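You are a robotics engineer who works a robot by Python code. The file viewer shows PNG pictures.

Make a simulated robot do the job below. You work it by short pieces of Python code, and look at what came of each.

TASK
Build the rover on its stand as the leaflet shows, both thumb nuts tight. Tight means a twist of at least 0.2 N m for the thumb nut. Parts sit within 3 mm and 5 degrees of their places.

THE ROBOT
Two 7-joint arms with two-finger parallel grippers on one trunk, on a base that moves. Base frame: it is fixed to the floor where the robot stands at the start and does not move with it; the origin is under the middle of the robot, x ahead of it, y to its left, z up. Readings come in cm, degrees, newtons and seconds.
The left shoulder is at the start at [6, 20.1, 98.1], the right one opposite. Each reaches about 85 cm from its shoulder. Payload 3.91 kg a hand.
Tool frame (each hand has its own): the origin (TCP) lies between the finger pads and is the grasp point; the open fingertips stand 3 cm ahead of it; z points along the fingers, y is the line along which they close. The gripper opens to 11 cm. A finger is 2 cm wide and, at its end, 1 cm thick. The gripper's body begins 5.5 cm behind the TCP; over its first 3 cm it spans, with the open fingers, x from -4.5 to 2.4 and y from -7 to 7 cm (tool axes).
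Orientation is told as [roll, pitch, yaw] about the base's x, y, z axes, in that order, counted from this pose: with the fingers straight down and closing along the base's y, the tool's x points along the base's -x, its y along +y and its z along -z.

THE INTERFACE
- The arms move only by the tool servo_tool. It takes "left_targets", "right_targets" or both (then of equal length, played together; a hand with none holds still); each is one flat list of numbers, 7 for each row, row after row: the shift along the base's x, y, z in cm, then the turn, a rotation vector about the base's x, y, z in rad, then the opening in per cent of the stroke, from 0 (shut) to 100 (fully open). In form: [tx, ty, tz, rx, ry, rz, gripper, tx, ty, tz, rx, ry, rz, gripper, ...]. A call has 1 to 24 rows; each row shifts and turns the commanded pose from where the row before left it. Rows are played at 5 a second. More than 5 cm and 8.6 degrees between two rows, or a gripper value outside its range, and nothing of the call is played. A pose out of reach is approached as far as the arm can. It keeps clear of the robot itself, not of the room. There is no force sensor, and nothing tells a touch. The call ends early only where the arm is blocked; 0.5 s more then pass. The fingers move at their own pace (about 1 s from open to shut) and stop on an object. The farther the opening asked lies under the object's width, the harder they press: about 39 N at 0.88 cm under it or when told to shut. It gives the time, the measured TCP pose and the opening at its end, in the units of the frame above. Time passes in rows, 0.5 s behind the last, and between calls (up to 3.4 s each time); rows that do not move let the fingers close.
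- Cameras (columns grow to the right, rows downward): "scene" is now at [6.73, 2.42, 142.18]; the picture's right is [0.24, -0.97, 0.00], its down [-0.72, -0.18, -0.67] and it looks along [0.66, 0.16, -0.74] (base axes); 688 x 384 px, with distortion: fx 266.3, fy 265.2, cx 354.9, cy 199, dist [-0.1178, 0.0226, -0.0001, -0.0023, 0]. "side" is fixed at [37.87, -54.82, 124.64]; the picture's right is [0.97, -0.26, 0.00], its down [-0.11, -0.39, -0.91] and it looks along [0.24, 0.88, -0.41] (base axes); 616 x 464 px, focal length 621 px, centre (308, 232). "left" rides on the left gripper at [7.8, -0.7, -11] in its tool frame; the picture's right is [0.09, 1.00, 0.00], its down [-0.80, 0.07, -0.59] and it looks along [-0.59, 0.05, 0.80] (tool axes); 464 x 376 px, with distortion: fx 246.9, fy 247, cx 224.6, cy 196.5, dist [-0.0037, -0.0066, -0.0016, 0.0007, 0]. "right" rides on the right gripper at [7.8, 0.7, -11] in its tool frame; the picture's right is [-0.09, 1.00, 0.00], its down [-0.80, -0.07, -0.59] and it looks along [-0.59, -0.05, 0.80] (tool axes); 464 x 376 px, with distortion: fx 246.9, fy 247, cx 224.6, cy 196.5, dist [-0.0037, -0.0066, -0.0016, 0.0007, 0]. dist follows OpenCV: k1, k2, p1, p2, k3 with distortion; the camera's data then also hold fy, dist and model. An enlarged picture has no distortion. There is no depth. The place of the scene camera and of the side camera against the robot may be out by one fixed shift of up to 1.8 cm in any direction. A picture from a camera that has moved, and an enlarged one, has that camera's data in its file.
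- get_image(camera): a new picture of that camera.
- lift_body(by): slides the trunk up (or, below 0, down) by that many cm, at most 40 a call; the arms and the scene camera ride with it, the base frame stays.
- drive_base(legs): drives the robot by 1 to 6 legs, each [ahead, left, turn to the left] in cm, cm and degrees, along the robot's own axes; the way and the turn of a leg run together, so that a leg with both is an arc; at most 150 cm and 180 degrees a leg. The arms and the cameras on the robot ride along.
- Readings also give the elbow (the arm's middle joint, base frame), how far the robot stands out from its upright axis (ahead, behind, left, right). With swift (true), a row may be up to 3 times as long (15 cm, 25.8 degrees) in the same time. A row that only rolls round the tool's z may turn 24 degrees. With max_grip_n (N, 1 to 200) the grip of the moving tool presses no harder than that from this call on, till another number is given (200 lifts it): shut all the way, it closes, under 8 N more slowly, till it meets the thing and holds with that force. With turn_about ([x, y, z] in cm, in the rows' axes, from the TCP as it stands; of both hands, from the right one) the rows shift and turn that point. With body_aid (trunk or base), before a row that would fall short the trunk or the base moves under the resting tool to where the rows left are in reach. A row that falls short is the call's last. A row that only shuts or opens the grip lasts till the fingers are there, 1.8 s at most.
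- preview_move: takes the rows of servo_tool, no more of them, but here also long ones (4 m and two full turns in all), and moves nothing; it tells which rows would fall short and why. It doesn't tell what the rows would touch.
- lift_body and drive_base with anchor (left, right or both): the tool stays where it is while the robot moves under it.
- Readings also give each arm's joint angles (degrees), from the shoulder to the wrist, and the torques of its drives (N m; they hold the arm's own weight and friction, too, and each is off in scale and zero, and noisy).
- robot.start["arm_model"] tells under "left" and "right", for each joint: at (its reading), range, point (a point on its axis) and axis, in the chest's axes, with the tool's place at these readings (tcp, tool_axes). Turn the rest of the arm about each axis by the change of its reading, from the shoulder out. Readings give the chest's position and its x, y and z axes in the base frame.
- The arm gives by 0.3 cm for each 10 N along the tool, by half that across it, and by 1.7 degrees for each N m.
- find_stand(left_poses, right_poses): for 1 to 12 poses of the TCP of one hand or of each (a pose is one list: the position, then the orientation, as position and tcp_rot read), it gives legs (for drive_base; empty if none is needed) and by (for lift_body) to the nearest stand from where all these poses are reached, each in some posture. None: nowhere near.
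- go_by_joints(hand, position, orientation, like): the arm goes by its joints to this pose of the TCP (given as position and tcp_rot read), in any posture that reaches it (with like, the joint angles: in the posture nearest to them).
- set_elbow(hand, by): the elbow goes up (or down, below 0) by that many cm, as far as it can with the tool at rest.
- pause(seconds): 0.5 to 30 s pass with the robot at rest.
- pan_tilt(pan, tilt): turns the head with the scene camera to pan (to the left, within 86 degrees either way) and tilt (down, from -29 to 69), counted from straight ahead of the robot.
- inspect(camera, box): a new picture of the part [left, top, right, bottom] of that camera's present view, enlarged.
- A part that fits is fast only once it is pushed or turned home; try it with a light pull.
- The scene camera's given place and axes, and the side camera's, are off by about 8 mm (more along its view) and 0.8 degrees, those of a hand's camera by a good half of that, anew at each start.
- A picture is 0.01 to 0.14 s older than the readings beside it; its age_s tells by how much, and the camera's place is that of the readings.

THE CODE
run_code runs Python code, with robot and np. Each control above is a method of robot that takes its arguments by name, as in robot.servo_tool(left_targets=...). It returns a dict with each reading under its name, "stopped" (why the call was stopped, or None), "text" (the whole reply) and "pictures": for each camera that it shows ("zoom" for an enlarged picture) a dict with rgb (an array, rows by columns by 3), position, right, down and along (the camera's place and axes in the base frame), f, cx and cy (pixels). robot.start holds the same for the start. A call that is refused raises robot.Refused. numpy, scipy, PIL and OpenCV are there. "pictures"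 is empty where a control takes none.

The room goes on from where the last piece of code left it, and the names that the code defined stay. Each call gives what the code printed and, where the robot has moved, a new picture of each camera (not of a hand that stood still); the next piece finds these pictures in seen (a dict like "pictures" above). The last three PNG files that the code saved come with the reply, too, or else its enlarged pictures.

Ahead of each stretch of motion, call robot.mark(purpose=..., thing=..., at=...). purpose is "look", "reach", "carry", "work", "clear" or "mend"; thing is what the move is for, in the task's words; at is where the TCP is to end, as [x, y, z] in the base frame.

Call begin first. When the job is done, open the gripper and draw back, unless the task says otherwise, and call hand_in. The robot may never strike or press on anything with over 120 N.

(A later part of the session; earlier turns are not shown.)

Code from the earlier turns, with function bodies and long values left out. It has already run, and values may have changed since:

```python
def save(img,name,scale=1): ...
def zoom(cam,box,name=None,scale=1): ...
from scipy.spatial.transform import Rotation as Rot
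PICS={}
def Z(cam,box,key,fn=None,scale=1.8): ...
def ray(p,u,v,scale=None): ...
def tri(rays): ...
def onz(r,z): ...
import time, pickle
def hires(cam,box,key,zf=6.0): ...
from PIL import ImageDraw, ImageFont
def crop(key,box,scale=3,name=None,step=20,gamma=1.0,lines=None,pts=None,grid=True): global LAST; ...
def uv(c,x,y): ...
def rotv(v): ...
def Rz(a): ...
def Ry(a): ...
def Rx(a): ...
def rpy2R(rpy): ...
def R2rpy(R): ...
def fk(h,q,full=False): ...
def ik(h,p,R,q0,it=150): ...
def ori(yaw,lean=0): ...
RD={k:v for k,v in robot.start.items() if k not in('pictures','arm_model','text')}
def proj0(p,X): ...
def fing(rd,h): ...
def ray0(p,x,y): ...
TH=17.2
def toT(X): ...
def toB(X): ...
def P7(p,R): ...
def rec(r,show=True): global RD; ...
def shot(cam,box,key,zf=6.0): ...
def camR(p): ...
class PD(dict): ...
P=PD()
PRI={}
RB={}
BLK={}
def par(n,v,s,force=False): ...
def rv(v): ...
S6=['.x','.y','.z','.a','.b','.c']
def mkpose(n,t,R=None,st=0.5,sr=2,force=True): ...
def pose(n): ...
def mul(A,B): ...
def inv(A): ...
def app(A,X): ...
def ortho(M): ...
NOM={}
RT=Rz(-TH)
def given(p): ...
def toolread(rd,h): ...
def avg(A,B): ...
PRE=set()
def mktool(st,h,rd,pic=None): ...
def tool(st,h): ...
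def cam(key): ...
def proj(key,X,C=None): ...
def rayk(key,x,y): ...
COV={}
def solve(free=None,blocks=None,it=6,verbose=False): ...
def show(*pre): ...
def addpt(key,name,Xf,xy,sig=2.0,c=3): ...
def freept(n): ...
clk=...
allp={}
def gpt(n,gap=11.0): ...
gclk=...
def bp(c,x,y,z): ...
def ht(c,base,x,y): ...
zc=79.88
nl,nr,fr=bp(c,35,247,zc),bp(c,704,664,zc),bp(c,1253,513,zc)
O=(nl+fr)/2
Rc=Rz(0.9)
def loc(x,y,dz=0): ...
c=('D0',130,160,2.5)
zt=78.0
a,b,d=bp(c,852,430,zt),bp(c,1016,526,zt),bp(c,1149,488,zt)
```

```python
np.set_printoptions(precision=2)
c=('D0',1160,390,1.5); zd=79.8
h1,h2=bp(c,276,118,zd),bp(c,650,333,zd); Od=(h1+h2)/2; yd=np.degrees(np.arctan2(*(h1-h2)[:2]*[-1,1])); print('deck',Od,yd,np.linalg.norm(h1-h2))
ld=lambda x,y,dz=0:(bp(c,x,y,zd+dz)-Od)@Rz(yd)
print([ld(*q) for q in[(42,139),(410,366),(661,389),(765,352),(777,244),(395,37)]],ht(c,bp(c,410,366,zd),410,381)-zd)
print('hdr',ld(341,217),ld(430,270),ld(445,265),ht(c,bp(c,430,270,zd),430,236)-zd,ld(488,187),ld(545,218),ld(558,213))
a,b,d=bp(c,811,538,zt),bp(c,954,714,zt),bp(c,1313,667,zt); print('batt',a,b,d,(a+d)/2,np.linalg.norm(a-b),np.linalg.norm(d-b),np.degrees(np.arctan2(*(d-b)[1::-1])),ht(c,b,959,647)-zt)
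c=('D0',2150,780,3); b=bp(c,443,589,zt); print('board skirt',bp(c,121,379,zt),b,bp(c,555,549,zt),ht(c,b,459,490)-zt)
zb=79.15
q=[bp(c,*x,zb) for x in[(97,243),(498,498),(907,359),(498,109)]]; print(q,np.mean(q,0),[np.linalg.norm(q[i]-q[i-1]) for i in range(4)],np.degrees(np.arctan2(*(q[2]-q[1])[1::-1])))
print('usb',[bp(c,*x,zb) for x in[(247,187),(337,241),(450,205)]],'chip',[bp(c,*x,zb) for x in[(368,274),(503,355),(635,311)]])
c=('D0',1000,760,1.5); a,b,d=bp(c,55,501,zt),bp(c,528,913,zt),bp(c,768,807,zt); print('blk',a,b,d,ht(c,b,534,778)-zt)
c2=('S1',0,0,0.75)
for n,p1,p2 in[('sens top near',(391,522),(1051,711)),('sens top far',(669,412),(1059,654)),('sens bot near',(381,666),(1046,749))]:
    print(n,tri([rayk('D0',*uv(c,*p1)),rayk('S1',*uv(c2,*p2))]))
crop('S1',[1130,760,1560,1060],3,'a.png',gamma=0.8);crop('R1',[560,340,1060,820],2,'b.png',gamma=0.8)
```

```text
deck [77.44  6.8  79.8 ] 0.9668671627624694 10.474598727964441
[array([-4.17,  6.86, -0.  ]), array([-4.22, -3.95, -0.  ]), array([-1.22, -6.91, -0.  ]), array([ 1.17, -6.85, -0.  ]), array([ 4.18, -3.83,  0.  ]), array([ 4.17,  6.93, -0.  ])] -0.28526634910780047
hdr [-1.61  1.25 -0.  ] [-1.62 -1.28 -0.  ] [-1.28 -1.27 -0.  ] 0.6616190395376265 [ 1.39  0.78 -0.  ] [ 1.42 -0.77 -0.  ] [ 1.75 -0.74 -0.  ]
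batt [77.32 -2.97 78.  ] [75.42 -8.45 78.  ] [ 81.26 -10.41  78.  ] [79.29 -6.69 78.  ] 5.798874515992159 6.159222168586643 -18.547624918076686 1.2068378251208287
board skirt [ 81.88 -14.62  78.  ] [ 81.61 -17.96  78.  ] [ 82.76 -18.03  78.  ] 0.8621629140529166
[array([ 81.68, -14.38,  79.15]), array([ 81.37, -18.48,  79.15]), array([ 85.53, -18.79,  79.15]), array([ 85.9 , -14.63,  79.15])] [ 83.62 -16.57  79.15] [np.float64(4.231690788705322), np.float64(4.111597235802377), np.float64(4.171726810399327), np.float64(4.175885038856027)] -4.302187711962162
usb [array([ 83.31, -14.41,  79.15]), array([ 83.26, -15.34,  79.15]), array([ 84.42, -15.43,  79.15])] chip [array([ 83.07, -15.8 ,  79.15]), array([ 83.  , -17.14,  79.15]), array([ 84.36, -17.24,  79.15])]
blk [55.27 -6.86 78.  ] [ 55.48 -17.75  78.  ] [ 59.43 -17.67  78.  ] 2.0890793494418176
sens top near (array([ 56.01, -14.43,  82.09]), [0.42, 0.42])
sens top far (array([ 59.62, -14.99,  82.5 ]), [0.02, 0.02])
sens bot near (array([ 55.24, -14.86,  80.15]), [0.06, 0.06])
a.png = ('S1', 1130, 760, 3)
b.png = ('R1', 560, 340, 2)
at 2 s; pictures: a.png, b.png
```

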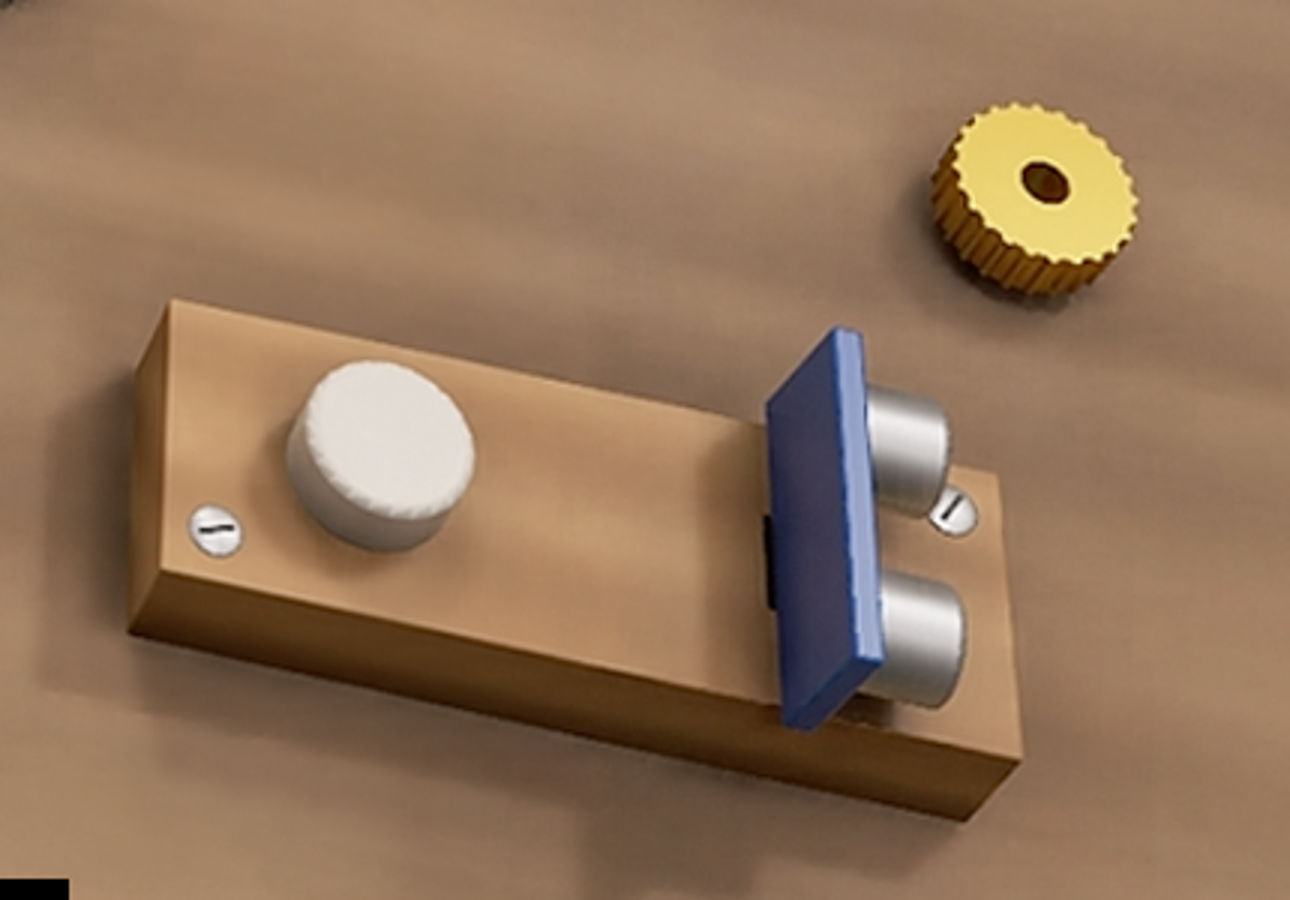

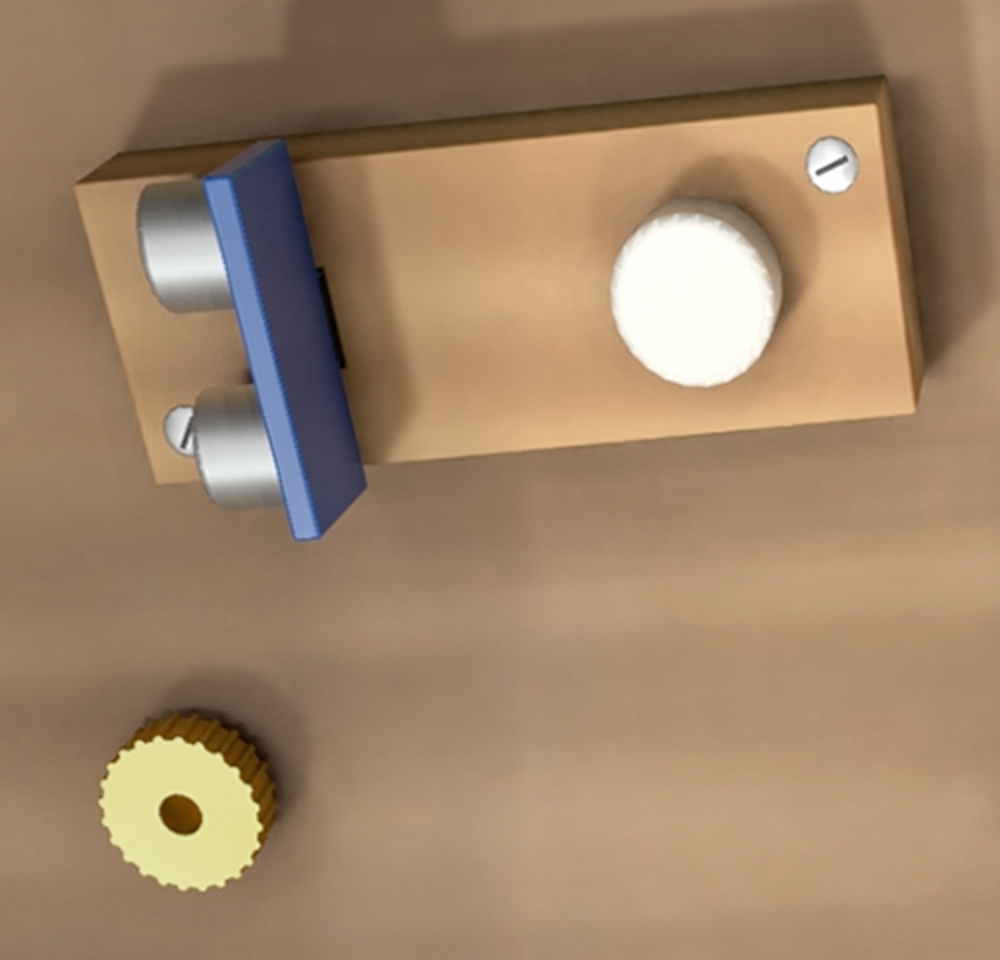

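```python
from scipy.spatial import ConvexHull,cKDTree
from scipy.ndimage import map_coordinates,gaussian_filter
def prism(poly,z0,z1,edges=True,occ=True,only=None):
    poly=np.array(poly,float); k=len(poly)
    return dict(t='prism',V=np.vstack([np.c_[poly,np.full(k,z0)],np.c_[poly,np.full(k,z1)]]),edges=edges,occ=occ,only=only)
def box(x0,x1,y0,y1,z0,z1,**k): return prism([(x0,y0),(x1,y0),(x1,y1),(x0,y1)],z0,z1,**k)
def cyl(c0,c1,r,rims=(0,1),sil=True,occ=True,edges=True):
    c0=np.array(c0,float);c1=np.array(c1,float); a=c1-c0; a=a/np.linalg.norm(a)
    e1=np.cross(a,[1,0,0] if abs(a[0])<0.9 else [0,1,0]); e1/=np.linalg.norm(e1); e2=np.cross(a,e1)
    return dict(t='cyl',V=np.array([c0,c1,c0+r*e1,c0+r*e2]),rims=rims,sil=sil,occ=occ,edges=edges)
def zc_(x,y,r,z0,z1,**k): return cyl((x,y,z0),(x,y,z1),r,**k)
def ring(x,y,z,r): return zc_(x,y,r,z-0.001,z,rims=(1,),sil=False,occ=False)
def dims(pre,sig=0.08,**kw):
    for k,v in kw.items(): par(pre+'.'+k,v,sig,True)
class D_:
    def __init__(s,pre): s.p=pre+'.'
    def __getattr__(s,k): return P[s.p+k]
GEO={}
dims('dS',w=4.125,l=7.75,h=2.25,pr=.25,ph=.9,ax=0,ay=6.8,bx=3.3,by=-6.95,mw=1.5,ml=2.0,mh=.3)
def gS():
    d=D_('dS'); L=[box(-d.w,d.w,-d.l,d.l,-d.h,0)]
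    for x,y in((d.ax,d.ay),(d.bx,d.by)): L.append(zc_(x,y,d.pr,0,d.ph,rims=(0,)))
    for s in(-1,1): L.append(box(s*d.w,s*(d.w+d.mw),-d.ml,d.ml,-d.h,-d.h+d.mh))
    return L
GEO['stand']=gS
dims('dC',w=4.93,l=9.97,t=.42,ay=8.92,bx=3.35,by=-4.8,hr=.32,s1=6.6,s2=-3.85,sr=.46,sh=2.1,st=3.5,tr=.25,cy=-6.45,cr=.75,ky=-9.0,kx=1.05,kw=.58,kh=.9,qx=.65,qw=.25,
     r0=8.7,r1=4.5,rw=.42,rx0=1.25,rx1=3.8,rh=.88,px0=4.33,px1=4.82,ph=.97,bX=3.15,b0=3.3,b1=-2.65,bw=.28,bh=.64,bi=1.05,bl=1.45)
def gC():
    d=D_('dC'); L=[box(-d.w,d.w,-d.l,d.l,-d.t,0),ring(0,d.ay,0,d.hr),ring(d.bx,d.by,0,d.hr),ring(0,d.cy,0,d.cr)]
    for y in(d.s1,d.s2): L+=[zc_(0,y,d.sr,0,d.sh),zc_(0,y,d.tr,d.sh,d.st-0.15,rims=())]
    L+=[box(-d.kx,d.kx,d.ky-d.kw,d.ky+d.kw,0,d.kh),box(-d.qx,d.qx,d.ky-d.qw,d.ky+d.qw,d.kh-.001,d.kh,occ=False,only='top')]
    for s in(-1,1):
        for y0,y1 in((d.r0,d.r0+d.rw),(d.r1-d.rw,d.r1)):
            L+=[box(s*d.rx0,s*d.rx1,y0,y1,0,d.rh),box(s*d.px0,s*d.px1,y0,y1,0,d.ph)]
        for y,q in((d.b0,1),(d.b1,-1)):
            X,w=d.bX,d.bw
            L.append(prism([(s*d.bi,y),(s*X,y),(s*X,y-q*d.bl),(s*(X+w),y-q*d.bl),(s*(X+w),y+q*w),(s*d.bi,y+q*w)],0,d.bh,occ=False))
            L+=[box(s*d.bi,s*(X+w),y,y+q*w,0,d.bh,edges=False),box(s*X,s*(X+w),y-q*d.bl,y,0,d.bh,edges=False)]
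    return L
GEO['chassis']=gC
# servo: origin at the middle of its bottom, z along the shaft, shaft toward +y
dims('dV',t=1.0,l=2.0,h=3.72,f0=2.74,f1=3.03,fl=2.7,sy=1.0,br=.62,bh=.3,sr=.3,sh=1.1,la=1.5,lb0=.65,lb1=1.85)
def gV():
    d=D_('dV'); L=[box(-d.t,d.t,-d.l,d.l,0,d.h),box(-d.t,d.t,d.l,d.fl,d.f0,d.f1),box(-d.t,d.t,-d.fl,-d.l,d.f0,d.f1),zc_(0,d.sy,d.br,d.h,d.h+d.bh),zc_(0,d.sy,d.sr,d.h+d.bh,d.h+d.sh-.12,rims=(0,))]
    for s in(-1,1):
        q=box(0,1,0,1,0,1,occ=False,only='top'); q['V']=np.array([[s*(d.t+e),y,z] for e in(0,.002) for y,z in((-d.la,d.lb0),(d.la,d.lb0),(d.la,d.lb1),(-d.la,d.lb1))]); L.append(q)
    return L
GEO['servo']=gV
# wheel: origin at the middle of its outer face, z outward
dims('dW',r=2.95,t=1.2,yr=2.45,hp=1.45,hr=.36)
def gW():
    d=D_('dW'); return [zc_(0,0,d.r,-d.t,0),ring(0,0,0,d.yr)]+[ring(d.hp*np.cos(a),d.hp*np.sin(a),0,d.hr) for a in np.arange(6)*np.pi/3]
GEO['wheel']=gW
dims('dN',r=1.2,h=1.5,k=1.0,hr=.3,cr=.8)
def gN():
    d=D_('dN'); return [zc_(0,0,d.r,-d.k,0),ring(0,0,0,d.hr),zc_(0,0,d.cr,-d.h,-d.k,rims=(0,),edges=False)]
GEO['nut']=gN
dims('dD',w=4.18,y0=6.9,y1=-3.9,y2=-6.88,nx=1.2,t=.29,hy=5.23,hr=.32,ax=-1.5,al=1.25,bx=1.5,bl=.77,aw=.17,ah=.66)
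def gD():
    d=D_('dD'); return [prism([(-d.w,d.y0),(-d.w,d.y1),(-d.nx,d.y2),(d.nx,d.y2),(d.w,d.y1),(d.w,d.y0)],-d.t,0),ring(0,d.hy,0,d.hr),ring(0,-d.hy,0,d.hr),box(d.ax-d.aw,d.ax+d.aw,-d.al,d.al,0,d.ah),box(d.bx-d.aw,d.bx+d.aw,-d.bl,d.bl,0,d.ah)]
GEO['deck']=gD
dims('dB',w=3.08,l=2.9,h=1.2)
def gB():
    d=D_('dB'); return [box(-d.w,d.w,-d.l,d.l,0,d.h),box(-2.65,2.65,-2.6,2.6,d.h,d.h+.3,edges=False)]
GEO['batt']=gB
dims('dE',w=2.09,l=2.08,t=.17,h=1.13,ax0=-1.92,ax1=-.75,al=1.68,ux=.58,uy=1.15,uh=.5,cw=.68,cy=0.05,ch=.15)
def gE():
    d=D_('dE'); return [box(-d.w,d.w,-d.l,d.l,-d.t,0),box(d.ax0,d.ax1,-d.al,d.al,-d.h,-d.t),box(-d.ux,d.ux,d.uy,d.l,0,d.uh),box(-d.cw,d.cw,d.cy-d.cw,d.cy+d.cw,0,d.ch),box(-1.7,-.4,-1.7,-1.1,0,.45,edges=False)]
GEO['board']=gE
dims('dK',w=1.98,l=5.45,h=2.1)
def gK():
    d=D_('dK'); return [box(-d.w,d.w,-d.l,d.l,-d.h,0)]
GEO['block']=gK
dims('dA',r=1.0,h=1.2)
def gA():
    d=D_('dA'); return [zc_(0,0,d.r,0,d.h-.12,rims=(0,1))]
GEO['caster']=gA
dims('dU',w=2.25,t=.16,h=2.3,er=.8,ex=1.3,ez=1.2,el=1.1)
def gU():
    d=D_('dU'); return [box(-d.w,d.w,-d.t,d.t,0,d.h)]+[cyl((s*d.ex,-d.t,d.ez),(s*d.ex,-d.t-d.el,d.ez),d.er) for s in(-1,1)]
GEO['sensor']=gU
INST={}
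def inst(n,g,t,R,st=0.3,sr=(0.05,0.05,3),parent=None):
    mkpose('o_'+n,t,R,st,sr); INST[n]=dict(g=g,pose=(lambda:pose('o_'+n)) if parent is None else (lambda:mul(parent(),pose('o_'+n))))
par('tab.z',78.0,0.3); par('tab.a',0,0.15); par('tab.b',0,0.15)
def TAB(): return rv(np.radians([P['tab.a'],P['tab.b'],0])),np.array([65,10,P['tab.z']])
def ontab(n,g,x,y,z,yaw,sz=0.002,sr=3): inst(n,g,(x-65,y-10,z),Rz(yaw),(.3,.3,sz),(0,0,sr),TAB)
ontab('stand','stand',59.5,11.76,2.25,0.9,0.1);ontab('ch0','chassis',77.13,29.3,1.88,0.9,0.1)
ontab('svL0','servo',63.73,36.25,0,6.3);ontab('svR0','servo',65.3,-29.9,0,130,sr=10)
ontab('whL0','wheel',53.69,33.76,1.2,0,0.1,30);ontab('whR0','wheel',73.29,-24.17,1.2,0,0.1,30)
ontab('n10','nut',71.6,-7.07,1.5,0,0.1,0);ontab('n20','nut',64.55,-18.81,1.5,0,0.1,0)
ontab('deck0','deck',77.44,6.8,1.8,0.97,0.1);ontab('batt0','batt',79.29,-6.69,0,-18.5);ontab('board0','board',83.62,-16.57,1.13,-4.3,0.1)
ontab('block','block',57.35,-12.27,2.1,1,0.1);ontab('cas0','caster',57.31,-9.36,2.1,0,0.05,0);inst('sen0','sensor',(57.4-65,-14.9-10,2.15),Rz(-1),0.3,(3,3,3),TAB)
NOW=list(INST)
def world(n): A=INST[n]['pose'](); return [dict(q,V=app(A,q['V'])) for q in GEO[INST[n]['g']]()]
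def worldV(n): return app(INST[n]['pose'](),np.vstack([q['V'] for q in GEO[INST[n]['g']]()]))
def gripper_prims(gap,h,own=False):
    g=gap/2; L=[box(-4.5,2.42,-5.6,5.6,-9,-5.45),box(-4.5,3.4,-6,6,-13,-7.8)]
    for s in(-1,1): L+=[box(-1.03,1.03,s*(g+0.0),s*(g+1.1),0.8,3.03),box(-1.1,1.1,s*(g+0.0),s*(g+1.6),-4.2,1.3),box(-1.4,1.4,s*(g-.1),s*(g+1.8),-7.5,-4.1)]
    if not own: L+=[zc_(0,0,4.8,-26,-12),box(6.6,11.2,(-.7 if h=='left' else .7)-2,(-.7 if h=='left' else .7)+2,-15,-9.6),box(3,8,-1.5,1.5,-15,-12)]
    return L
def hullpts(q):
    V=q['V']
    if q['t']=='cyl':
        a=np.arange(20)*np.pi/10; c=np.outer(np.cos(a),V[2]-V[0])+np.outer(np.sin(a),V[3]-V[0]); return np.vstack([V[0]+c,V[1]+c])
    return V
def occluders(key):
    p=PICS[key]; L=[q for n in p['inst'] for q in world(n) if q['occ']]
    for h in('left','right'):
        A=tool(p['st'],h) if 'T%s_%s.x'%(h[0],p['st']) in P else toolread(p['rd'],h)
        L+=[dict(q,V=app(A,q['V'])) for q in gripper_prims(p['rd'][h+'_finger_gap'],h,p['cam']==h)]
        if p['cam']!=h: L.append(cyl(app(A,[0,0,-20.5]),toT(p['rd'][h+'_elbow']),6.5))
    return [ConvexHull(hullpts(q)).equations for q in L]
def visible(o,X,occ):
    ok=np.ones(len(X),bool); d=X-o
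    for E in occ:
        a=E[:,:3]@o+E[:,3]+0.012; b=d@E[:,:3].T
        with np.errstate(divide='ignore',invalid='ignore'): t=-a/b
        t0=np.where(b<0,t,-1e9).max(1); t1=np.where(b>0,t,1e9).min(1)
        ok&=~((np.maximum(t0,0)<np.minimum(t1,1)))
    return ok
def samples(key,n,step=5):
    C=cam(key); o=C[1]; pr=world(n); K=sum(len(q['V']) for q in pr); V=np.vstack([q['V'] for q in pr]); f=PICS[key]['f']
    W=[];dW=[];E=[]; off=0; eid=0
    def seg(wa,wb):
        nonlocal eid
        a,b=wa@V,wb@V
        if min((a-o)@C[0][:,2],(b-o)@C[0][:,2])<2: return
        L=np.linalg.norm(np.diff(proj(key,[a,b],C),axis=0)); eid+=1
        if L<7: return
        m=int(min(40,max(1,(L-6)/step)))
        for t in (np.linspace(3/L,1-3/L,m) if m>1 else [.5]): W.append(wa*(1-t)+wb*t); dW.append((wb-wa)/L); E.append(eid)
    I=np.eye(K)
    for q in pr:
        k=len(q['V'])
        if q['edges']:
            if q['t']=='prism':
                m=k//2
                for i in range(m):
                    j=(i+1)%m; seg(I[off+m+i],I[off+m+j])
                    if q['only']!='top': seg(I[off+i],I[off+j]); seg(I[off+i],I[off+m+i])
            else:
                c0,c1,a1,a2=I[off:off+4]; u1,u2=a1-c0,a2-c0; r=np.linalg.norm(u1@V); dist=np.linalg.norm(c0@V-o)
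                if (c0@V-o)@C[0][:,2]>2:
                    m=int(np.clip(2*np.pi*r*f/dist/step,10,72))
                    for s in q['rims']:
                        eid+=1
                        for a in np.arange(m)*2*np.pi/m: W.append((c1 if s else c0)+np.cos(a)*u1+np.sin(a)*u2); dW.append((-np.sin(a)*u1+np.cos(a)*u2)*.01); E.append(eid)
                    if q['sil']:
                        e=o-c0@V; x,y=e@(u1@V)/r,e@(u2@V)/r; rho=np.hypot(x,y)
                        if rho>r*1.2:
                            for s in(-1,1):
                                a=np.arctan2(y,x)+s*np.arccos(r/rho); w=np.cos(a)*u1+np.sin(a)*u2; seg(c0+w,c1+w)
        off+=k
    if not W: return None
    return np.array(W),np.array(dW),np.array(E),V
def smooth(key):
    p=PICS[key]
    if 'sm' not in p: p['sm']=gaussian_filter((p['rgb']/255.).astype(np.float32)**0.8*255,(0.9,0.9,0))
    return p['sm']
def vis_samples(key,names=None,step=5):
    p=PICS[key]; C=cam(key); occ=occluders(key); Hh,Ww=p['rgb'].shape[:2]; out={}
    for n in (names or p['inst']):
        s=samples(key,n,step)
        if s is None: continue
        W,dW,E,V=s; X=W@V; x=proj(key,X,C); ok=(x[:,0]>8)&(x[:,0]<Ww-8)&(x[:,1]>8)&(x[:,1]<Hh-8)
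        if not ok.any(): continue
        W,dW,E,X,x=W[ok],dW[ok],E[ok],X[ok],x[ok]; ok=visible(C[1],X,occ)
        for (l,t,r,b) in p.get('mask',[]): ok&=~((x[:,0]>l)&(x[:,0]<r)&(x[:,1]>t)&(x[:,1]<b))
        ok&=p['rgb'][x[:,1].astype(int),x[:,0].astype(int)].max(1)>0
        if not ok.any(): continue
        W,dW,E,X,x=W[ok],dW[ok],E[ok],X[ok],x[ok]; tg=proj(key,X+dW@V*0.1,C)-x; tg/=np.linalg.norm(tg,axis=1)[:,None]+1e-12
        out[n]=(W,E,x,tg)
    return out
def match(key,R=6,names=None,thr=3.0):
    im=smooth(key); vs=vis_samples(key,names)
    for n in (names or PICS[key]['inst']): BLK.pop((key,'e',n),None)
    for n,(W,E,x,tg) in vs.items():
        nm=np.c_[-tg[:,1],tg[:,0]]; s=np.arange(-R-1,R+1.01,0.5)
        pr=0
        for a in(-2,0,2):
            q=x[:,None,:]+s[None,:,None]*nm[:,None,:]+a*tg[:,None,:]*(0.5 if INST[n]['g'] in('nut',) else 1)-0.5
            pr=pr+np.stack([map_coordinates(im[...,c],[q[...,1],q[...,0]],order=1,mode='nearest') for c in range(3)],-1)/3
        g=np.linalg.norm(pr[:,2:]-pr[:,:-2],axis=2); ss=s[1:-1]
        pk=np.zeros_like(g,bool); pk[:,1:-1]=(g[:,1:-1]>g[:,:-2])&(g[:,1:-1]>=g[:,2:])
        sc=np.where(pk,np.sqrt(g)*np.exp(-0.5*(ss/(0.6*R))**2),0); i=sc.argmax(1); ar=np.arange(len(i)); i=np.clip(i,1,len(ss)-2)
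        g0,gm,gp=g[ar,i],g[ar,i-1],g[ar,i+1]; off=ss[i]+0.25*(gm-gp)/np.minimum(gm-2*g0+gp,-1e-6)
        ok=(sc.max(1)>0)&(g0>thr)
        if ok.sum()<3: continue
        cnt=np.bincount(E[ok])[E[ok]]; w=np.clip(g0[ok]/15,0.15,1)*np.minimum(1,6/cnt)
        Wk,nk,qk=W[ok],nm[ok],(x+off[:,None]*nm)[ok]
        BLK[(key,'e',n)]=dict(f=(lambda key=key,n=n,Wk=Wk,nk=nk,qk=qk:((proj(key,Wk@worldV(n))-qk)*nk).sum(1)/1.0),c=max(1.2,R/3),w=w,pw=1.5,q=qk)
def ov(key,name,box=None,scale=None,around=None,gamma=0.75,names=None,pad=25):
    vs=vis_samples(key,names,step=7); p=PICS[key]; Hh,Ww=p['rgb'].shape[:2]
    if around is not None:
        x=np.vstack([proj(key,np.vstack([hullpts(q) for q in world(n)])) for n in around]); box=[max(0,x[:,0].min()-pad),max(0,x[:,1].min()-pad),min(Ww,x[:,0].max()+pad),min(Hh,x[:,1].max()+pad)]
    if box is None: box=[0,0,Ww,Hh]
    if scale is None: scale=round(min(1400/(box[2]-box[0]),1000/(box[3]-box[1]),4),2)
    im=crop(key,box,scale,gamma=gamma); d=ImageDraw.Draw(im); _,l,t,_=LAST
    for n,(W,E,x,tg) in vs.items():
        for a,b in zip(x,tg):
            c=(a-[l,t])*scale; d.line([tuple(c-b*1.5),tuple(c+b*1.5)],fill=(0,255,255))
    if name: im.save(name); print(name,'=',LAST)
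    return im
KEYS=['D0','S0','S1','L0','L1','R0','R1']
for k in KEYS: PICS[k]['inst']=list(NOW)
PICS['S0']['mask']=[(1330,0,1800,330)]
ov('D0','a.png',scale=0.5);ov('S1','b.png',box=[140,270,1945,1086])
```

```text
a.png = ('D0', 0, 0, 0.5)
b.png = ('S1', 140, 270, 0.78)
at 2 s; pictures: a.png, b.png
```

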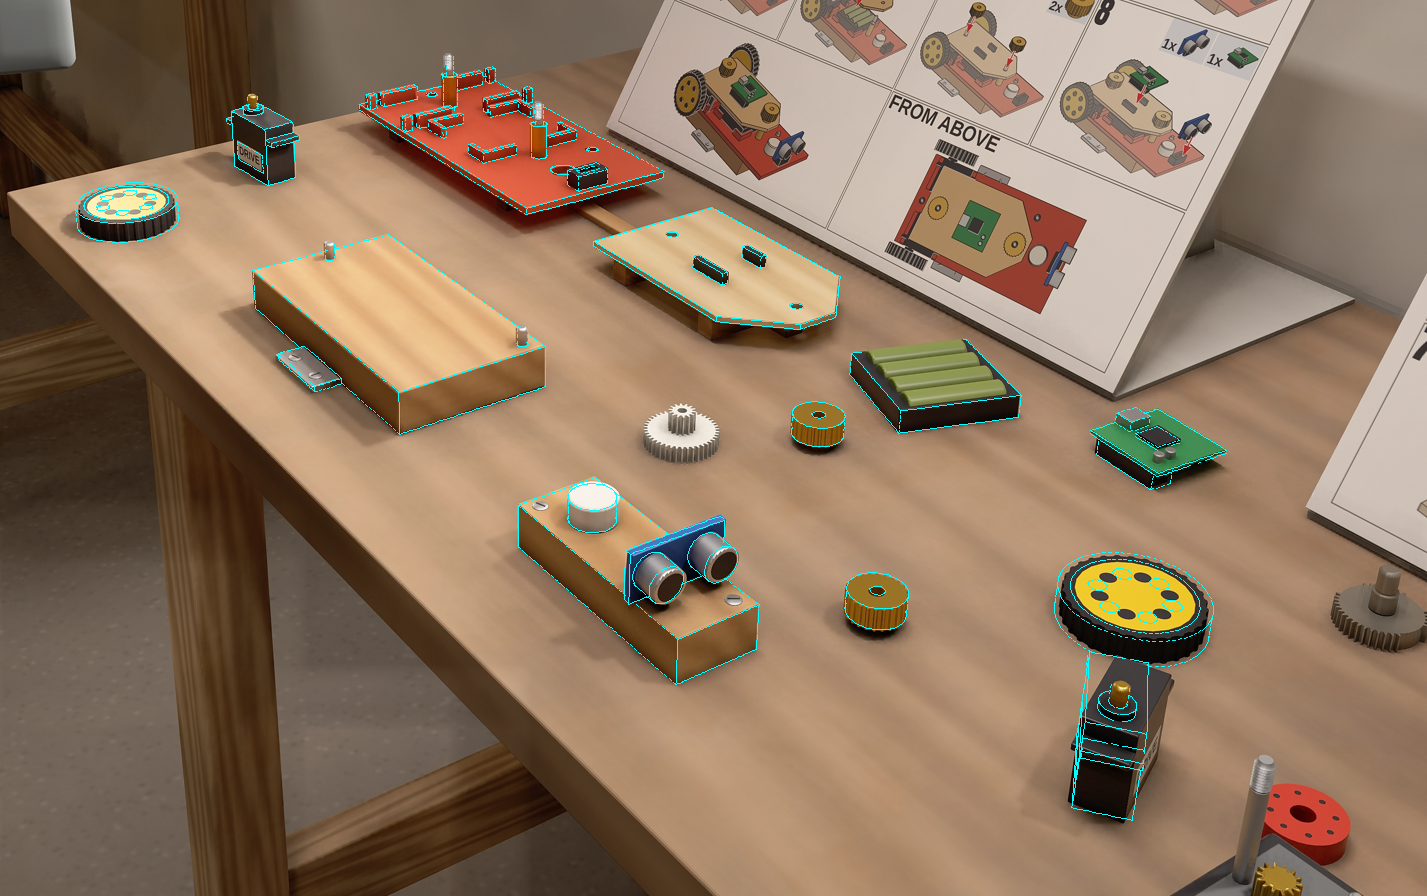

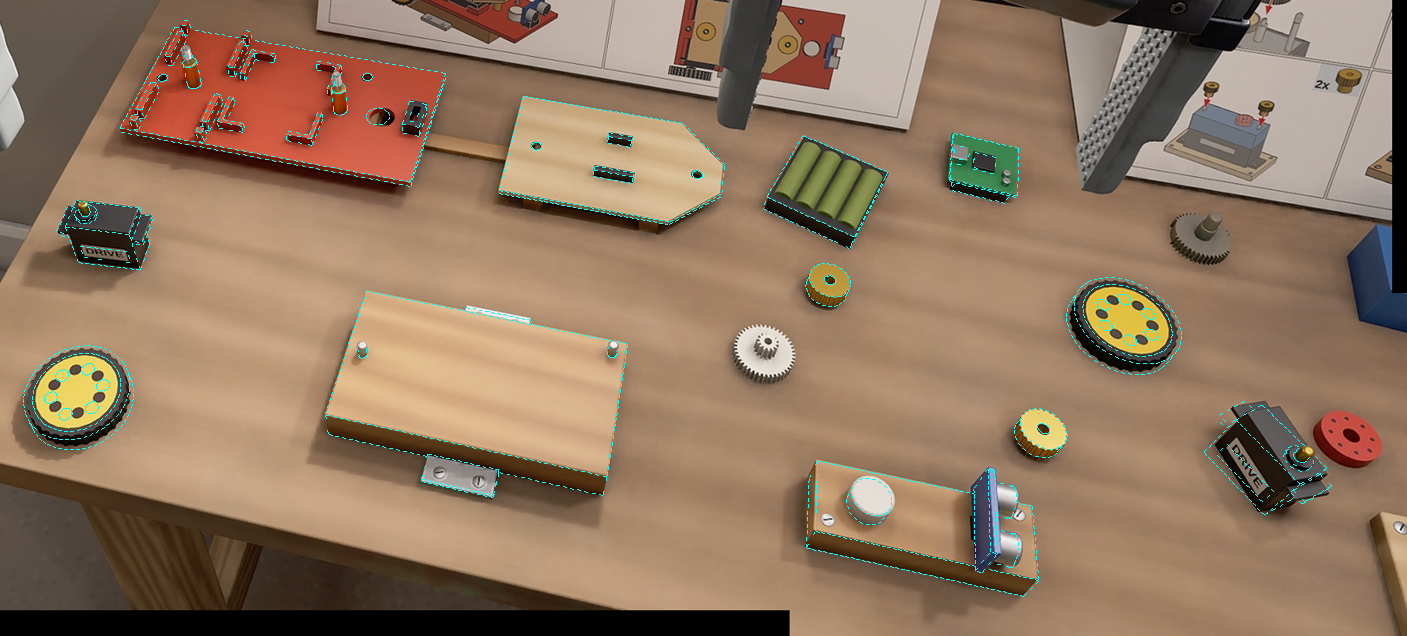

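```python
dims('dW',r=2.75,t=1.2,yr=2.25,hp=1.42,hr=.35)
for k,v in dict(la=1.55,lb0=.7,lb1=1.95).items(): par('dV.'+k,v,.2,True)
c=('D0',2090,1090,1.8); zt2=78+3.72
q=[bp(c,*x,zt2) for x in[(131,616),(336,692),(457,468),(258,398)]]; cR=np.mean(q,0); e=(q[0]+q[1])/2-cR; yR=np.degrees(np.arctan2(e[1],e[0]))-90; print(cR,yR)
ontab('svR0','servo',cR[0],cR[1],0,yR,sr=5)
def phase(key,s,ctr,xy):
    e=onz(rayk(key,xy[0]/s,xy[1]/s),79.2)[:2]-ctr; print(np.linalg.norm(e)); return np.degrees(np.arctan2(e[1],e[0]))
ontab('whL0','wheel',53.69,33.76,1.2,phase('L1',.55,[53.69,33.76],(660,193)),0.1,30);ontab('whR0','wheel',73.29,-24.17,1.2,phase('D0',.45,[73.29,-24.17],(1054,536)),0.1,30)
t0=time.time()
for R in(8,5,3):
    for k in KEYS: match(k,R)
    solve(it=3); print(R,time.time()-t0)
    if R==8:
        for k in list(BLK):
            if k[1]=='pt' and k[2] in('st_nl','st_nr','st_fl','st_fr','ch_nl','ch_nr','ch_fr','caster','tc','wheelL','wheelR'): del BLK[k]
show('g.','mnt_left','mnt_right','mnt_scene','cam_side','odo','tab','dS','dC','dV','dW','dN','dD','dB','dE','dK','dA','dU')
def rep(*ns):
    for n in ns:
        A=INST[n]['pose'](); print(n,np.round(A[1],3).tolist(),np.round(Rot.from_matrix(A[0]).as_euler('xyz',degrees=True),2).tolist())
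rep(*NOW)
def resid(keys):
    for k in keys: print(k,{b[2]:(len(BLK[b]['w']),float(np.round(np.median(np.abs(BLK[b]['f']())),2))) for b in BLK if b[0]==k and b[1]=='e'})
resid(KEYS)
ov('D0','a.png',around=['ch0']);ov('L1','b.png',around=['ch0','svL0']);ov('D0','c.png',around=['svR0','whR0'],gamma=.55)
```

```text
[ 65.44 -30.22  81.72] -245.69965621954387
1.3585824802038533
1.4350716450058532
8 7.317539930343628
5 11.432568073272705
3 15.503080368041992
g. bx=2.312(0.051) bz=-6.319(0.083) by1=2.509(0.013) by2=4.569(0.023) w=0.942(0.016) zt=2.997(0.049) b=0.056(0.029)
mnt_left .x=8.084(0.052) .a=-0.336(0.057) .y=-0.644(0.013) .b=0.188(0.111) .z=-10.564(0.083) .c=0.233(0.072)
mnt_right .x=7.624(0.052) .a=0.211(0.058) .y=1.015(0.015) .b=0.003(0.109) .z=-11.077(0.083) .c=-0.321(0.069)
mnt_scene .x=0.146(0.119) .a=0.195(0.115) .y=0.590(0.133) .b=-0.298(0.093) .z=-0.733(0.140) .c=0.006(0.089)
cam_side .x=19.699(0.115) .a=0.098(0.052) .y=-62.988(0.113) .b=0.263(0.093) .z=123.766(0.112) .c=0.311(0.066)
odo .x=0.085(0.072) .a=-0.000(0.010) .y=0.061(0.090) .b=0.000(0.010) .z=0.000(0.010) .c=0.004(0.067)
tab .z=78.065(0.102) .a=0.035(0.052) .b=-0.012(0.093)
dS .w=4.143(0.006) .l=7.726(0.010) .h=2.329(0.008) .pr=0.288(0.003) .ph=0.900(0.080) .ax=0.011(0.006) .ay=6.783(0.010) .bx=3.290(0.009) .by=-6.964(0.011) .mw=1.597(0.005) .ml=1.972(0.004) .mh=0.340(0.008)
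dC .w=4.969(0.008) .l=9.959(0.013) .t=0.458(0.008) .ay=8.948(0.017) .bx=3.285(0.016) .by=-4.783(0.017) .hr=0.351(0.007) .s1=6.671(0.010) .s2=-3.783(0.008) .sr=0.485(0.003) .sh=2.068(0.009) .st=3.500(0.080) .tr=0.286(0.004) .cy=-6.765(0.016) .cr=0.832(0.009) .ky=-9.058(0.014) .kx=1.066(0.007) .kw=0.583(0.006) .kh=0.970(0.007) .qx=0.622(0.024) .qw=0.230(0.010) .r0=8.720(0.012) .r1=4.608(0.008) .rw=0.472(0.004) .rx0=1.311(0.007) .rx1=3.905(0.007) .rh=0.874(0.005) .px0=4.356(0.008) .px1=4.859(0.008) .ph=0.881(0.007) .bX=3.160(0.005) .b0=3.252(0.007) .b1=-2.672(0.007) .bw=0.312(0.004) .bh=0.679(0.004) .bi=1.016(0.009) .bl=1.350(0.008)
dV .t=0.985(0.002) .l=1.975(0.004) .h=3.738(0.008) .f0=2.787(0.009) .f1=3.042(0.007) .fl=2.688(0.005) .sy=0.999(0.005) .br=0.583(0.004) .bh=0.316(0.008) .sr=0.292(0.004) .sh=1.100(0.080) .la=1.399(0.007) .lb0=0.696(0.010) .lb1=1.913(0.011)
dW .r=2.777(0.004) .t=1.139(0.011) .yr=2.280(0.005) .hp=1.394(0.003) .hr=0.341(0.002)
dN .r=1.231(0.004) .h=1.500(0.080) .k=0.961(0.012) .hr=0.325(0.005) .cr=0.800(0.080)
dD .w=4.166(0.008) .y0=6.952(0.012) .y1=-3.791(0.013) .y2=-6.775(0.012) .nx=1.187(0.014) .t=0.344(0.007) .hy=5.216(0.012) .hr=0.339(0.007) .ax=-1.476(0.007) .al=1.272(0.008) .bx=1.509(0.008) .bl=0.774(0.009) .aw=0.181(0.004) .ah=0.682(0.007)
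dB .w=3.068(0.006) .l=2.879(0.006) .h=1.240(0.009)
dE .w=2.087(0.008) .l=2.074(0.006) .t=0.198(0.010) .h=1.054(0.011) .ax0=-2.073(0.012) .ax1=-0.782(0.072) .al=1.674(0.009) .ux=0.584(0.008) .uy=1.106(0.010) .uh=0.487(0.008) .cw=0.685(0.005) .cy=0.014(0.008) .ch=0.195(0.007)
dK .w=1.977(0.004) .l=5.461(0.007) .h=2.151(0.010)
dA .r=1.084(0.004) .h=1.226(0.016)
dU .w=2.269(0.005) .t=0.183(0.003) .h=2.337(0.011) .er=0.794(0.003) .ex=1.294(0.004) .ez=1.267(0.010) .el=1.138(0.008)
stand [59.474, 11.758, 80.392] [0.03, -0.01, 0.97]
ch0 [77.124, 29.281, 79.93] [0.03, -0.01, 0.92]
svL0 [63.757, 36.209, 78.081] [0.03, -0.02, 6.14]
svR0 [65.437, -30.174, 78.041] [-0.03, -0.03, 114.18]
whL0 [53.714, 33.726, 79.243] [-0.01, -0.03, 88.07]
whR0 [73.282, -24.163, 79.222] [0.04, 0.01, -31.86]
n10 [71.595, -7.07, 79.535] [0.03, -0.01, -0.0]
n20 [64.514, -18.783, 79.52] [0.03, -0.01, -0.0]
deck0 [77.473, 6.785, 79.814] [0.03, -0.01, 0.93]
batt0 [79.193, -6.763, 78.058] [0.04, -0.0, -18.96]
board0 [83.73, -16.498, 79.106] [0.04, -0.01, -4.58]
block [57.374, -12.174, 80.187] [0.03, -0.01, 0.91]
cas0 [57.327, -9.386, 80.211] [0.03, -0.01, -0.0]
sen0 [57.405, -14.798, 80.259] [4.03, 0.02, 1.07]
D0 {'stand': (389, 0.41), 'ch0': (860, 0.35), 'svL0': (236, 0.42), 'svR0': (468, 0.35), 'whL0': (276, 0.23), 'whR0': (308, 0.2), 'n10': (128, 0.44), 'n20': (143, 0.71), 'deck0': (393, 0.21), 'batt0': (192, 0.13), 'board0': (321, 0.26), 'block': (247, 0.31), 'cas0': (113, 0.35), 'sen0': (323, 0.27)}
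S0 {'stand': (252, 0.33), 'ch0': (244, 0.27), 'svL0': (143, 0.24), 'svR0': (54, 0.11), 'whL0': (210, 0.3), 'whR0': (116, 0.26), 'n10': (53, 0.34), 'n20': (53, 0.32), 'deck0': (222, 0.12), 'batt0': (91, 0.21), 'board0': (95, 0.26), 'block': (150, 0.13), 'cas0': (42, 0.17), 'sen0': (79, 0.27)}
S1 {'stand': (281, 0.26), 'ch0': (568, 0.14), 'svL0': (151, 0.18), 'svR0': (197, 0.17), 'whL0': (228, 0.22), 'whR0': (207, 0.2), 'n10': (58, 0.54), 'n20': (60, 0.43), 'deck0': (256, 0.06), 'batt0': (124, 0.17), 'board0': (121, 0.23), 'block': (169, 0.12), 'cas0': (48, 0.18), 'sen0': (109, 0.5)}
L0 {'stand': (368, 0.48), 'ch0': (310, 0.15), 'svR0': (12, 0.27), 'whL0': (276, 0.2), 'deck0': (21, 0.11), 'block': (107, 0.05), 'cas0': (28, 0.35), 'sen0': (151, 0.29)}
L1 {'stand': (384, 0.38), 'ch0': (795, 0.25), 'svL0': (335, 0.31), 'whL0': (276, 0.33), 'deck0': (235, 0.14)}
R0 {'stand': (362, 0.44), 'ch0': (161, 0.24), 'svR0': (39, 0.22), 'n10': (21, 0.27), 'n20': (73, 0.46), 'deck0': (63, 0.11), 'block': (115, 0.16), 'cas0': (42, 0.2), 'sen0': (128, 0.37)}
R1 {'stand': (421, 0.56), 'ch0': (654, 0.18), 'svL0': (211, 0.31), 'svR0': (269, 0.19), 'whL0': (122, 0.44), 'whR0': (88, 0.25), 'n10': (82, 0.5), 'n20': (83, 0.56), 'deck0': (287, 0.12), 'batt0': (174, 0.17), 'board0': (172, 0.28), 'block': (200, 0.25), 'cas0': (70, 0.22), 'sen0': (177, 0.41)}
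a.png = ('D0', 691, 84, np.float64(2.12))
b.png = ('L1', 593, 693, np.float64(1.55))
c.png = ('D0', 2094, 1086, np.float64(1.7))
at 2 s; pictures: a.png, b.png, c.png
```

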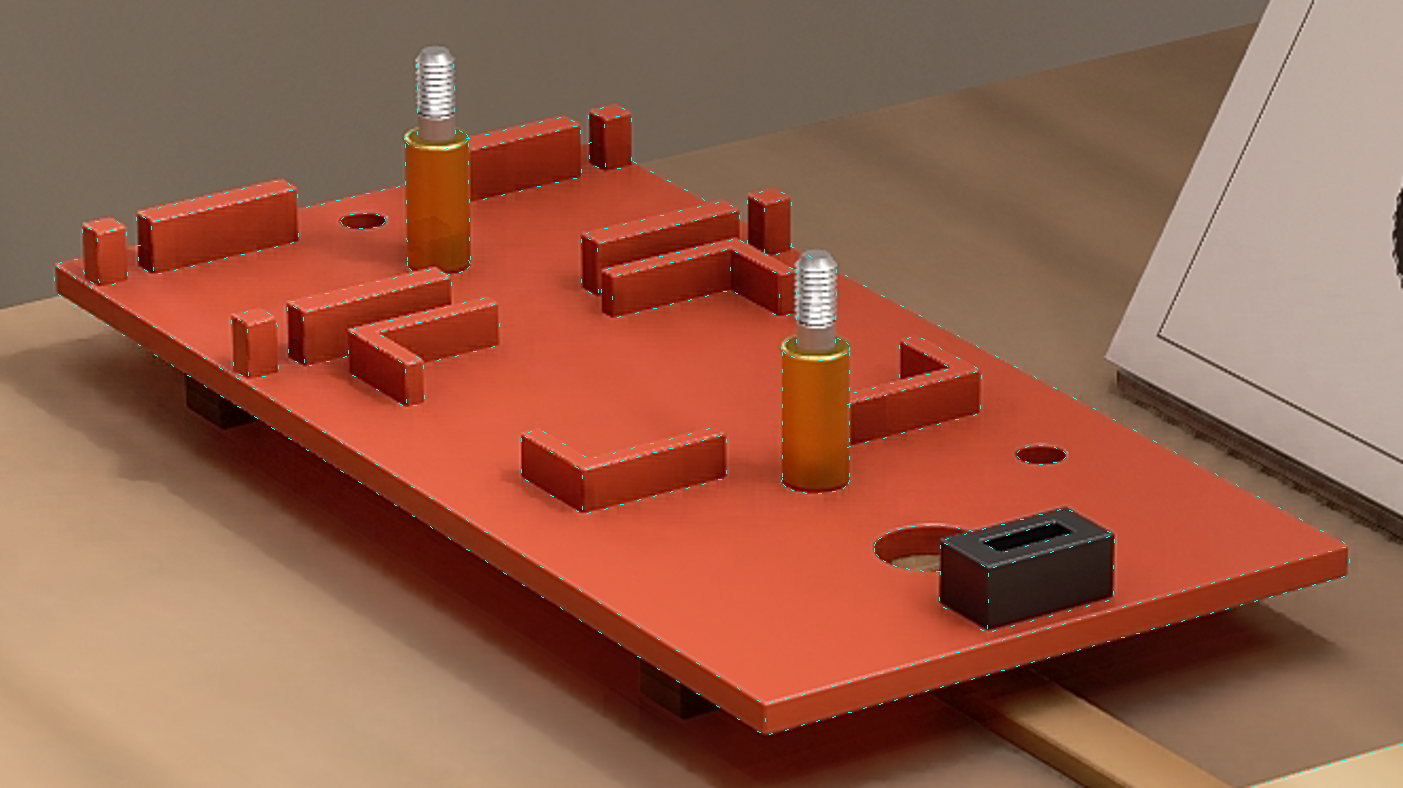

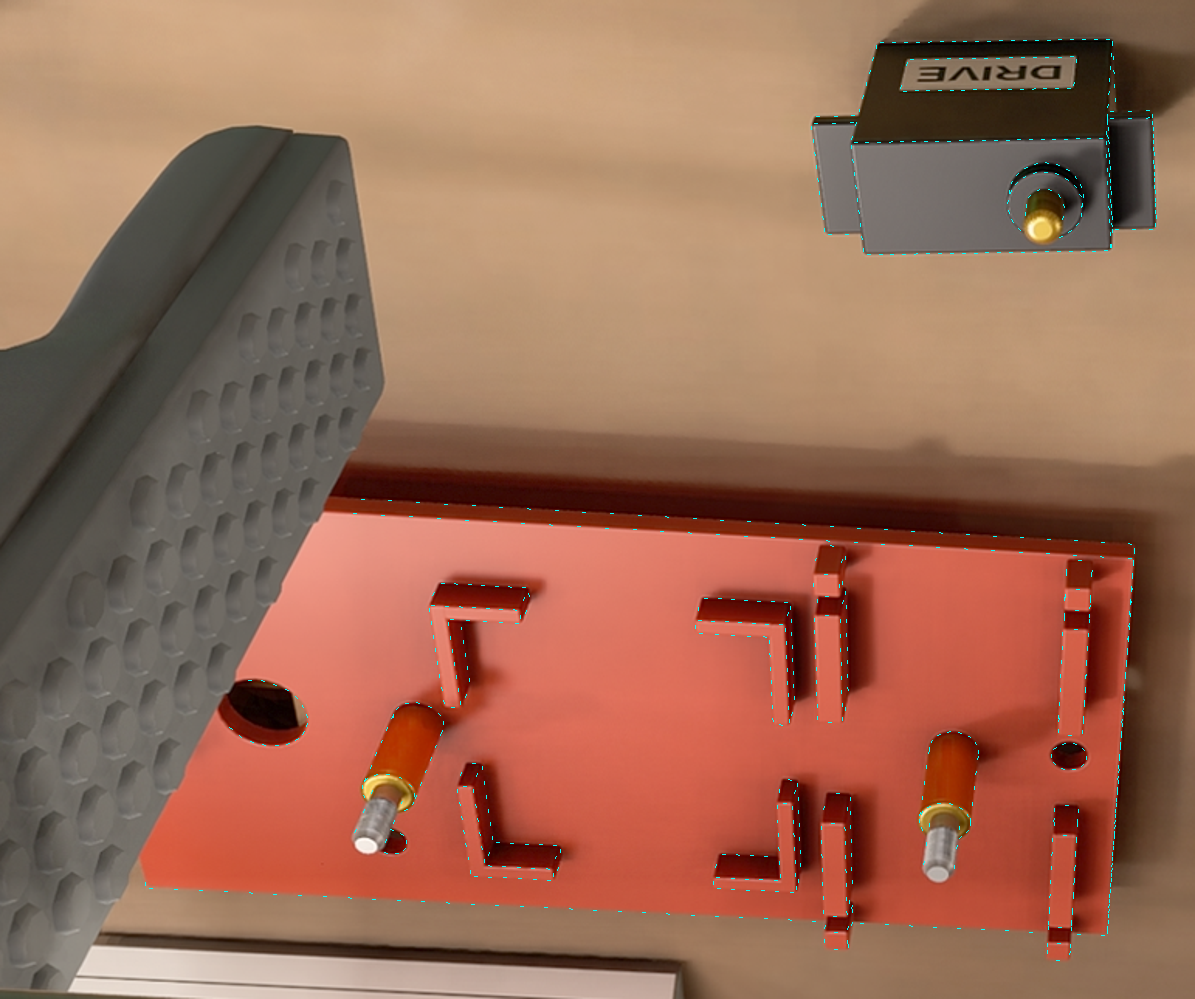

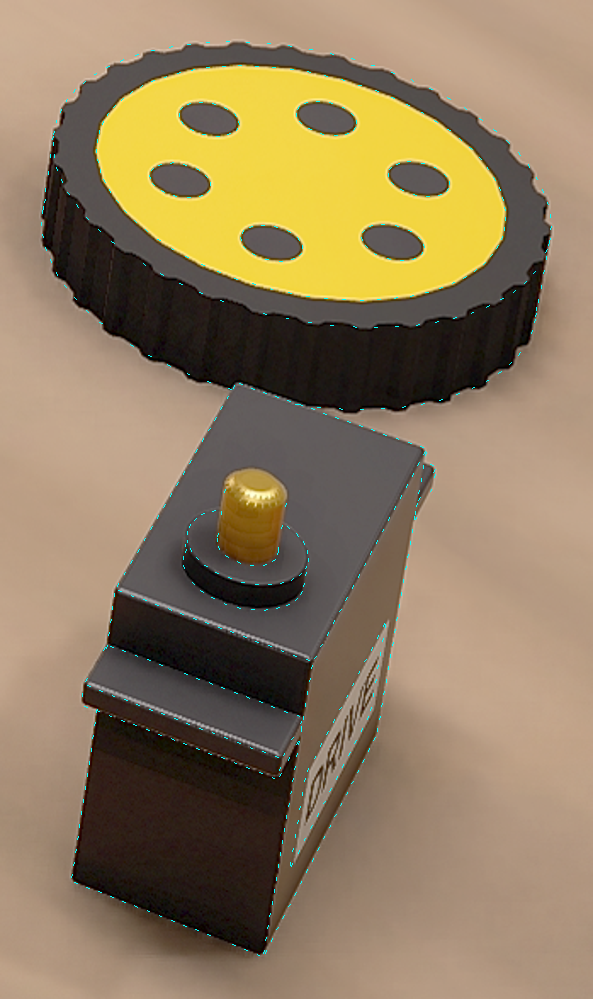

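```python
from scipy.spatial.transform import Slerp
CMD={h:tool('1',h) for h in('left','right')}; GR={'left':100.,'right':100.}
def ang(A,B): return np.degrees(np.linalg.norm(Rot.from_matrix(A@B.T).as_rotvec()))
def plan(h,wps,v=4.2,w=7.5,sm=1.0,n=None):
    """wps: (R,p[,grip[,v[,w]]]); gives poses per row on a rounded path"""
    Rs=[CMD[h][0]];ps=[CMD[h][1]];gs=[GR[h]];ts=[0.]
    for q in wps:
        R=Rs[-1] if q[0] is None else q[0]; p=ps[-1] if q[1] is None else np.array(q[1],float); g=gs[-1] if len(q)<3 or q[2] is None else q[2]
        vv=q[3] if len(q)>3 and q[3] else v; ww=q[4] if len(q)>4 else w
        ts.append(ts[-1]+max(np.linalg.norm(p-ps[-1])/vv,ang(R,Rs[-1])/ww,1e-3)); Rs.append(R);ps.append(p);gs.append(g)
    ts=np.array(ts); N=int(np.ceil(ts[-1]+2*sm-1e-6)) if n is None else n; k=(N-2*sm)/ts[-1]; ts=ts*k
    sl=Slerp(ts,Rot.from_matrix(np.array(Rs))); ps=np.array(ps); out=[]
    for i in range(1,N+1):
        tt=np.clip(i-sm+np.linspace(-sm,sm,21),0,ts[-1])
        out.append((sl(tt).mean().as_matrix(),np.array([np.interp(tt,ts,ps[:,j]).mean() for j in range(3)]),float(np.interp(tt,ts,gs).mean())))
    out[-1]=(Rs[-1],ps[-1],gs[-1]); return out
def rows(h,poses,start=None):
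    A=CMD[h] if start is None else start; out=[]
    for R,p,g in poses:
        out+=[*toB(p-A[1]),*toB(Rot.from_matrix(R@A[0].T).as_rotvec()),min(100,max(0,g))]; A=(R,p)
    return [float(x) for x in out]
def play(pl,show=True,**kw):
    N=len(next(iter(pl.values()))); nch=int(np.ceil(N/24)); cuts=np.linspace(0,N,nch+1).round().astype(int)
    for a,b in zip(cuts[:-1],cuts[1:]):
        r=robot.servo_tool(**{h+'_targets':rows(h,ps[a:b]) for h,ps in pl.items()},**kw); rec(r,False)
        for h,ps in pl.items(): CMD[h]=ps[b-1][:2]; GR[h]=ps[b-1][2]
        if r['stopped']: print('STOPPED',r['text']); break
    if show:
        for h in pl: status(h)
    return r
def status(h):
    A=toolread(RD,h); print('t',RD['t'],h,'cmd',CMD[h][1].round(2),'read-cmd',(A[1]-CMD[h][1]).round(2),np.degrees(Rot.from_matrix(A[0]@CMD[h][0].T).as_rotvec()).round(2),'gap',RD[h+'_finger_gap'],'q',RD[h+'_joint angles'],'tq',RD[h+'_joint torques'],'chest z',RD['chest position'][2])
def go(h,wps,v=4.2,w=7.5,sm=1.0,**kw): return play({h:plan(h,wps,v,w,sm)},**kw)
def prev(h,wps,v=4.2,w=7.5,sm=1.0):
    ps=plan(h,wps,v,w,sm); print(len(ps),'rows')
    if len(ps)>24: ps=[ps[i] for i in np.linspace(0,len(ps)-1,24).round().astype(int)]
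    print(robot.preview_move(**{h+'_targets':rows(h,ps)})['text'])
def grip(h,g,**kw): return play({h:[(CMD[h][0],CMD[h][1],g)]},**kw)
def mark(purpose,thing,p): robot.mark(purpose=purpose,thing=thing,at=[float(x) for x in toB(p)])
def pct(gap): return gap/11*100
print('leaflet foot',onz(rayk('S1',410/.75,232/.75),78.3),onz(rayk('S1',979/.75,325/.75),78.3))
CH0=INST['ch0']['pose'](); Gch=(ori(-90),np.array([0,1.5,2.0]))
G=mul(CH0,Gch); print(G[1])
wp=[(G[0],G[1]+[0,0,9]),(G[0],G[1]+[0,0,4.5],None,2)]
prev('left',wp)
```

```text
leaflet foot [85.57 29.92 78.3 ] [ 86.51 -11.98  78.3 ]
[77.1  30.78 81.93]
17 rows
every row is in reach
at 2 s; pictures: scene, side
```

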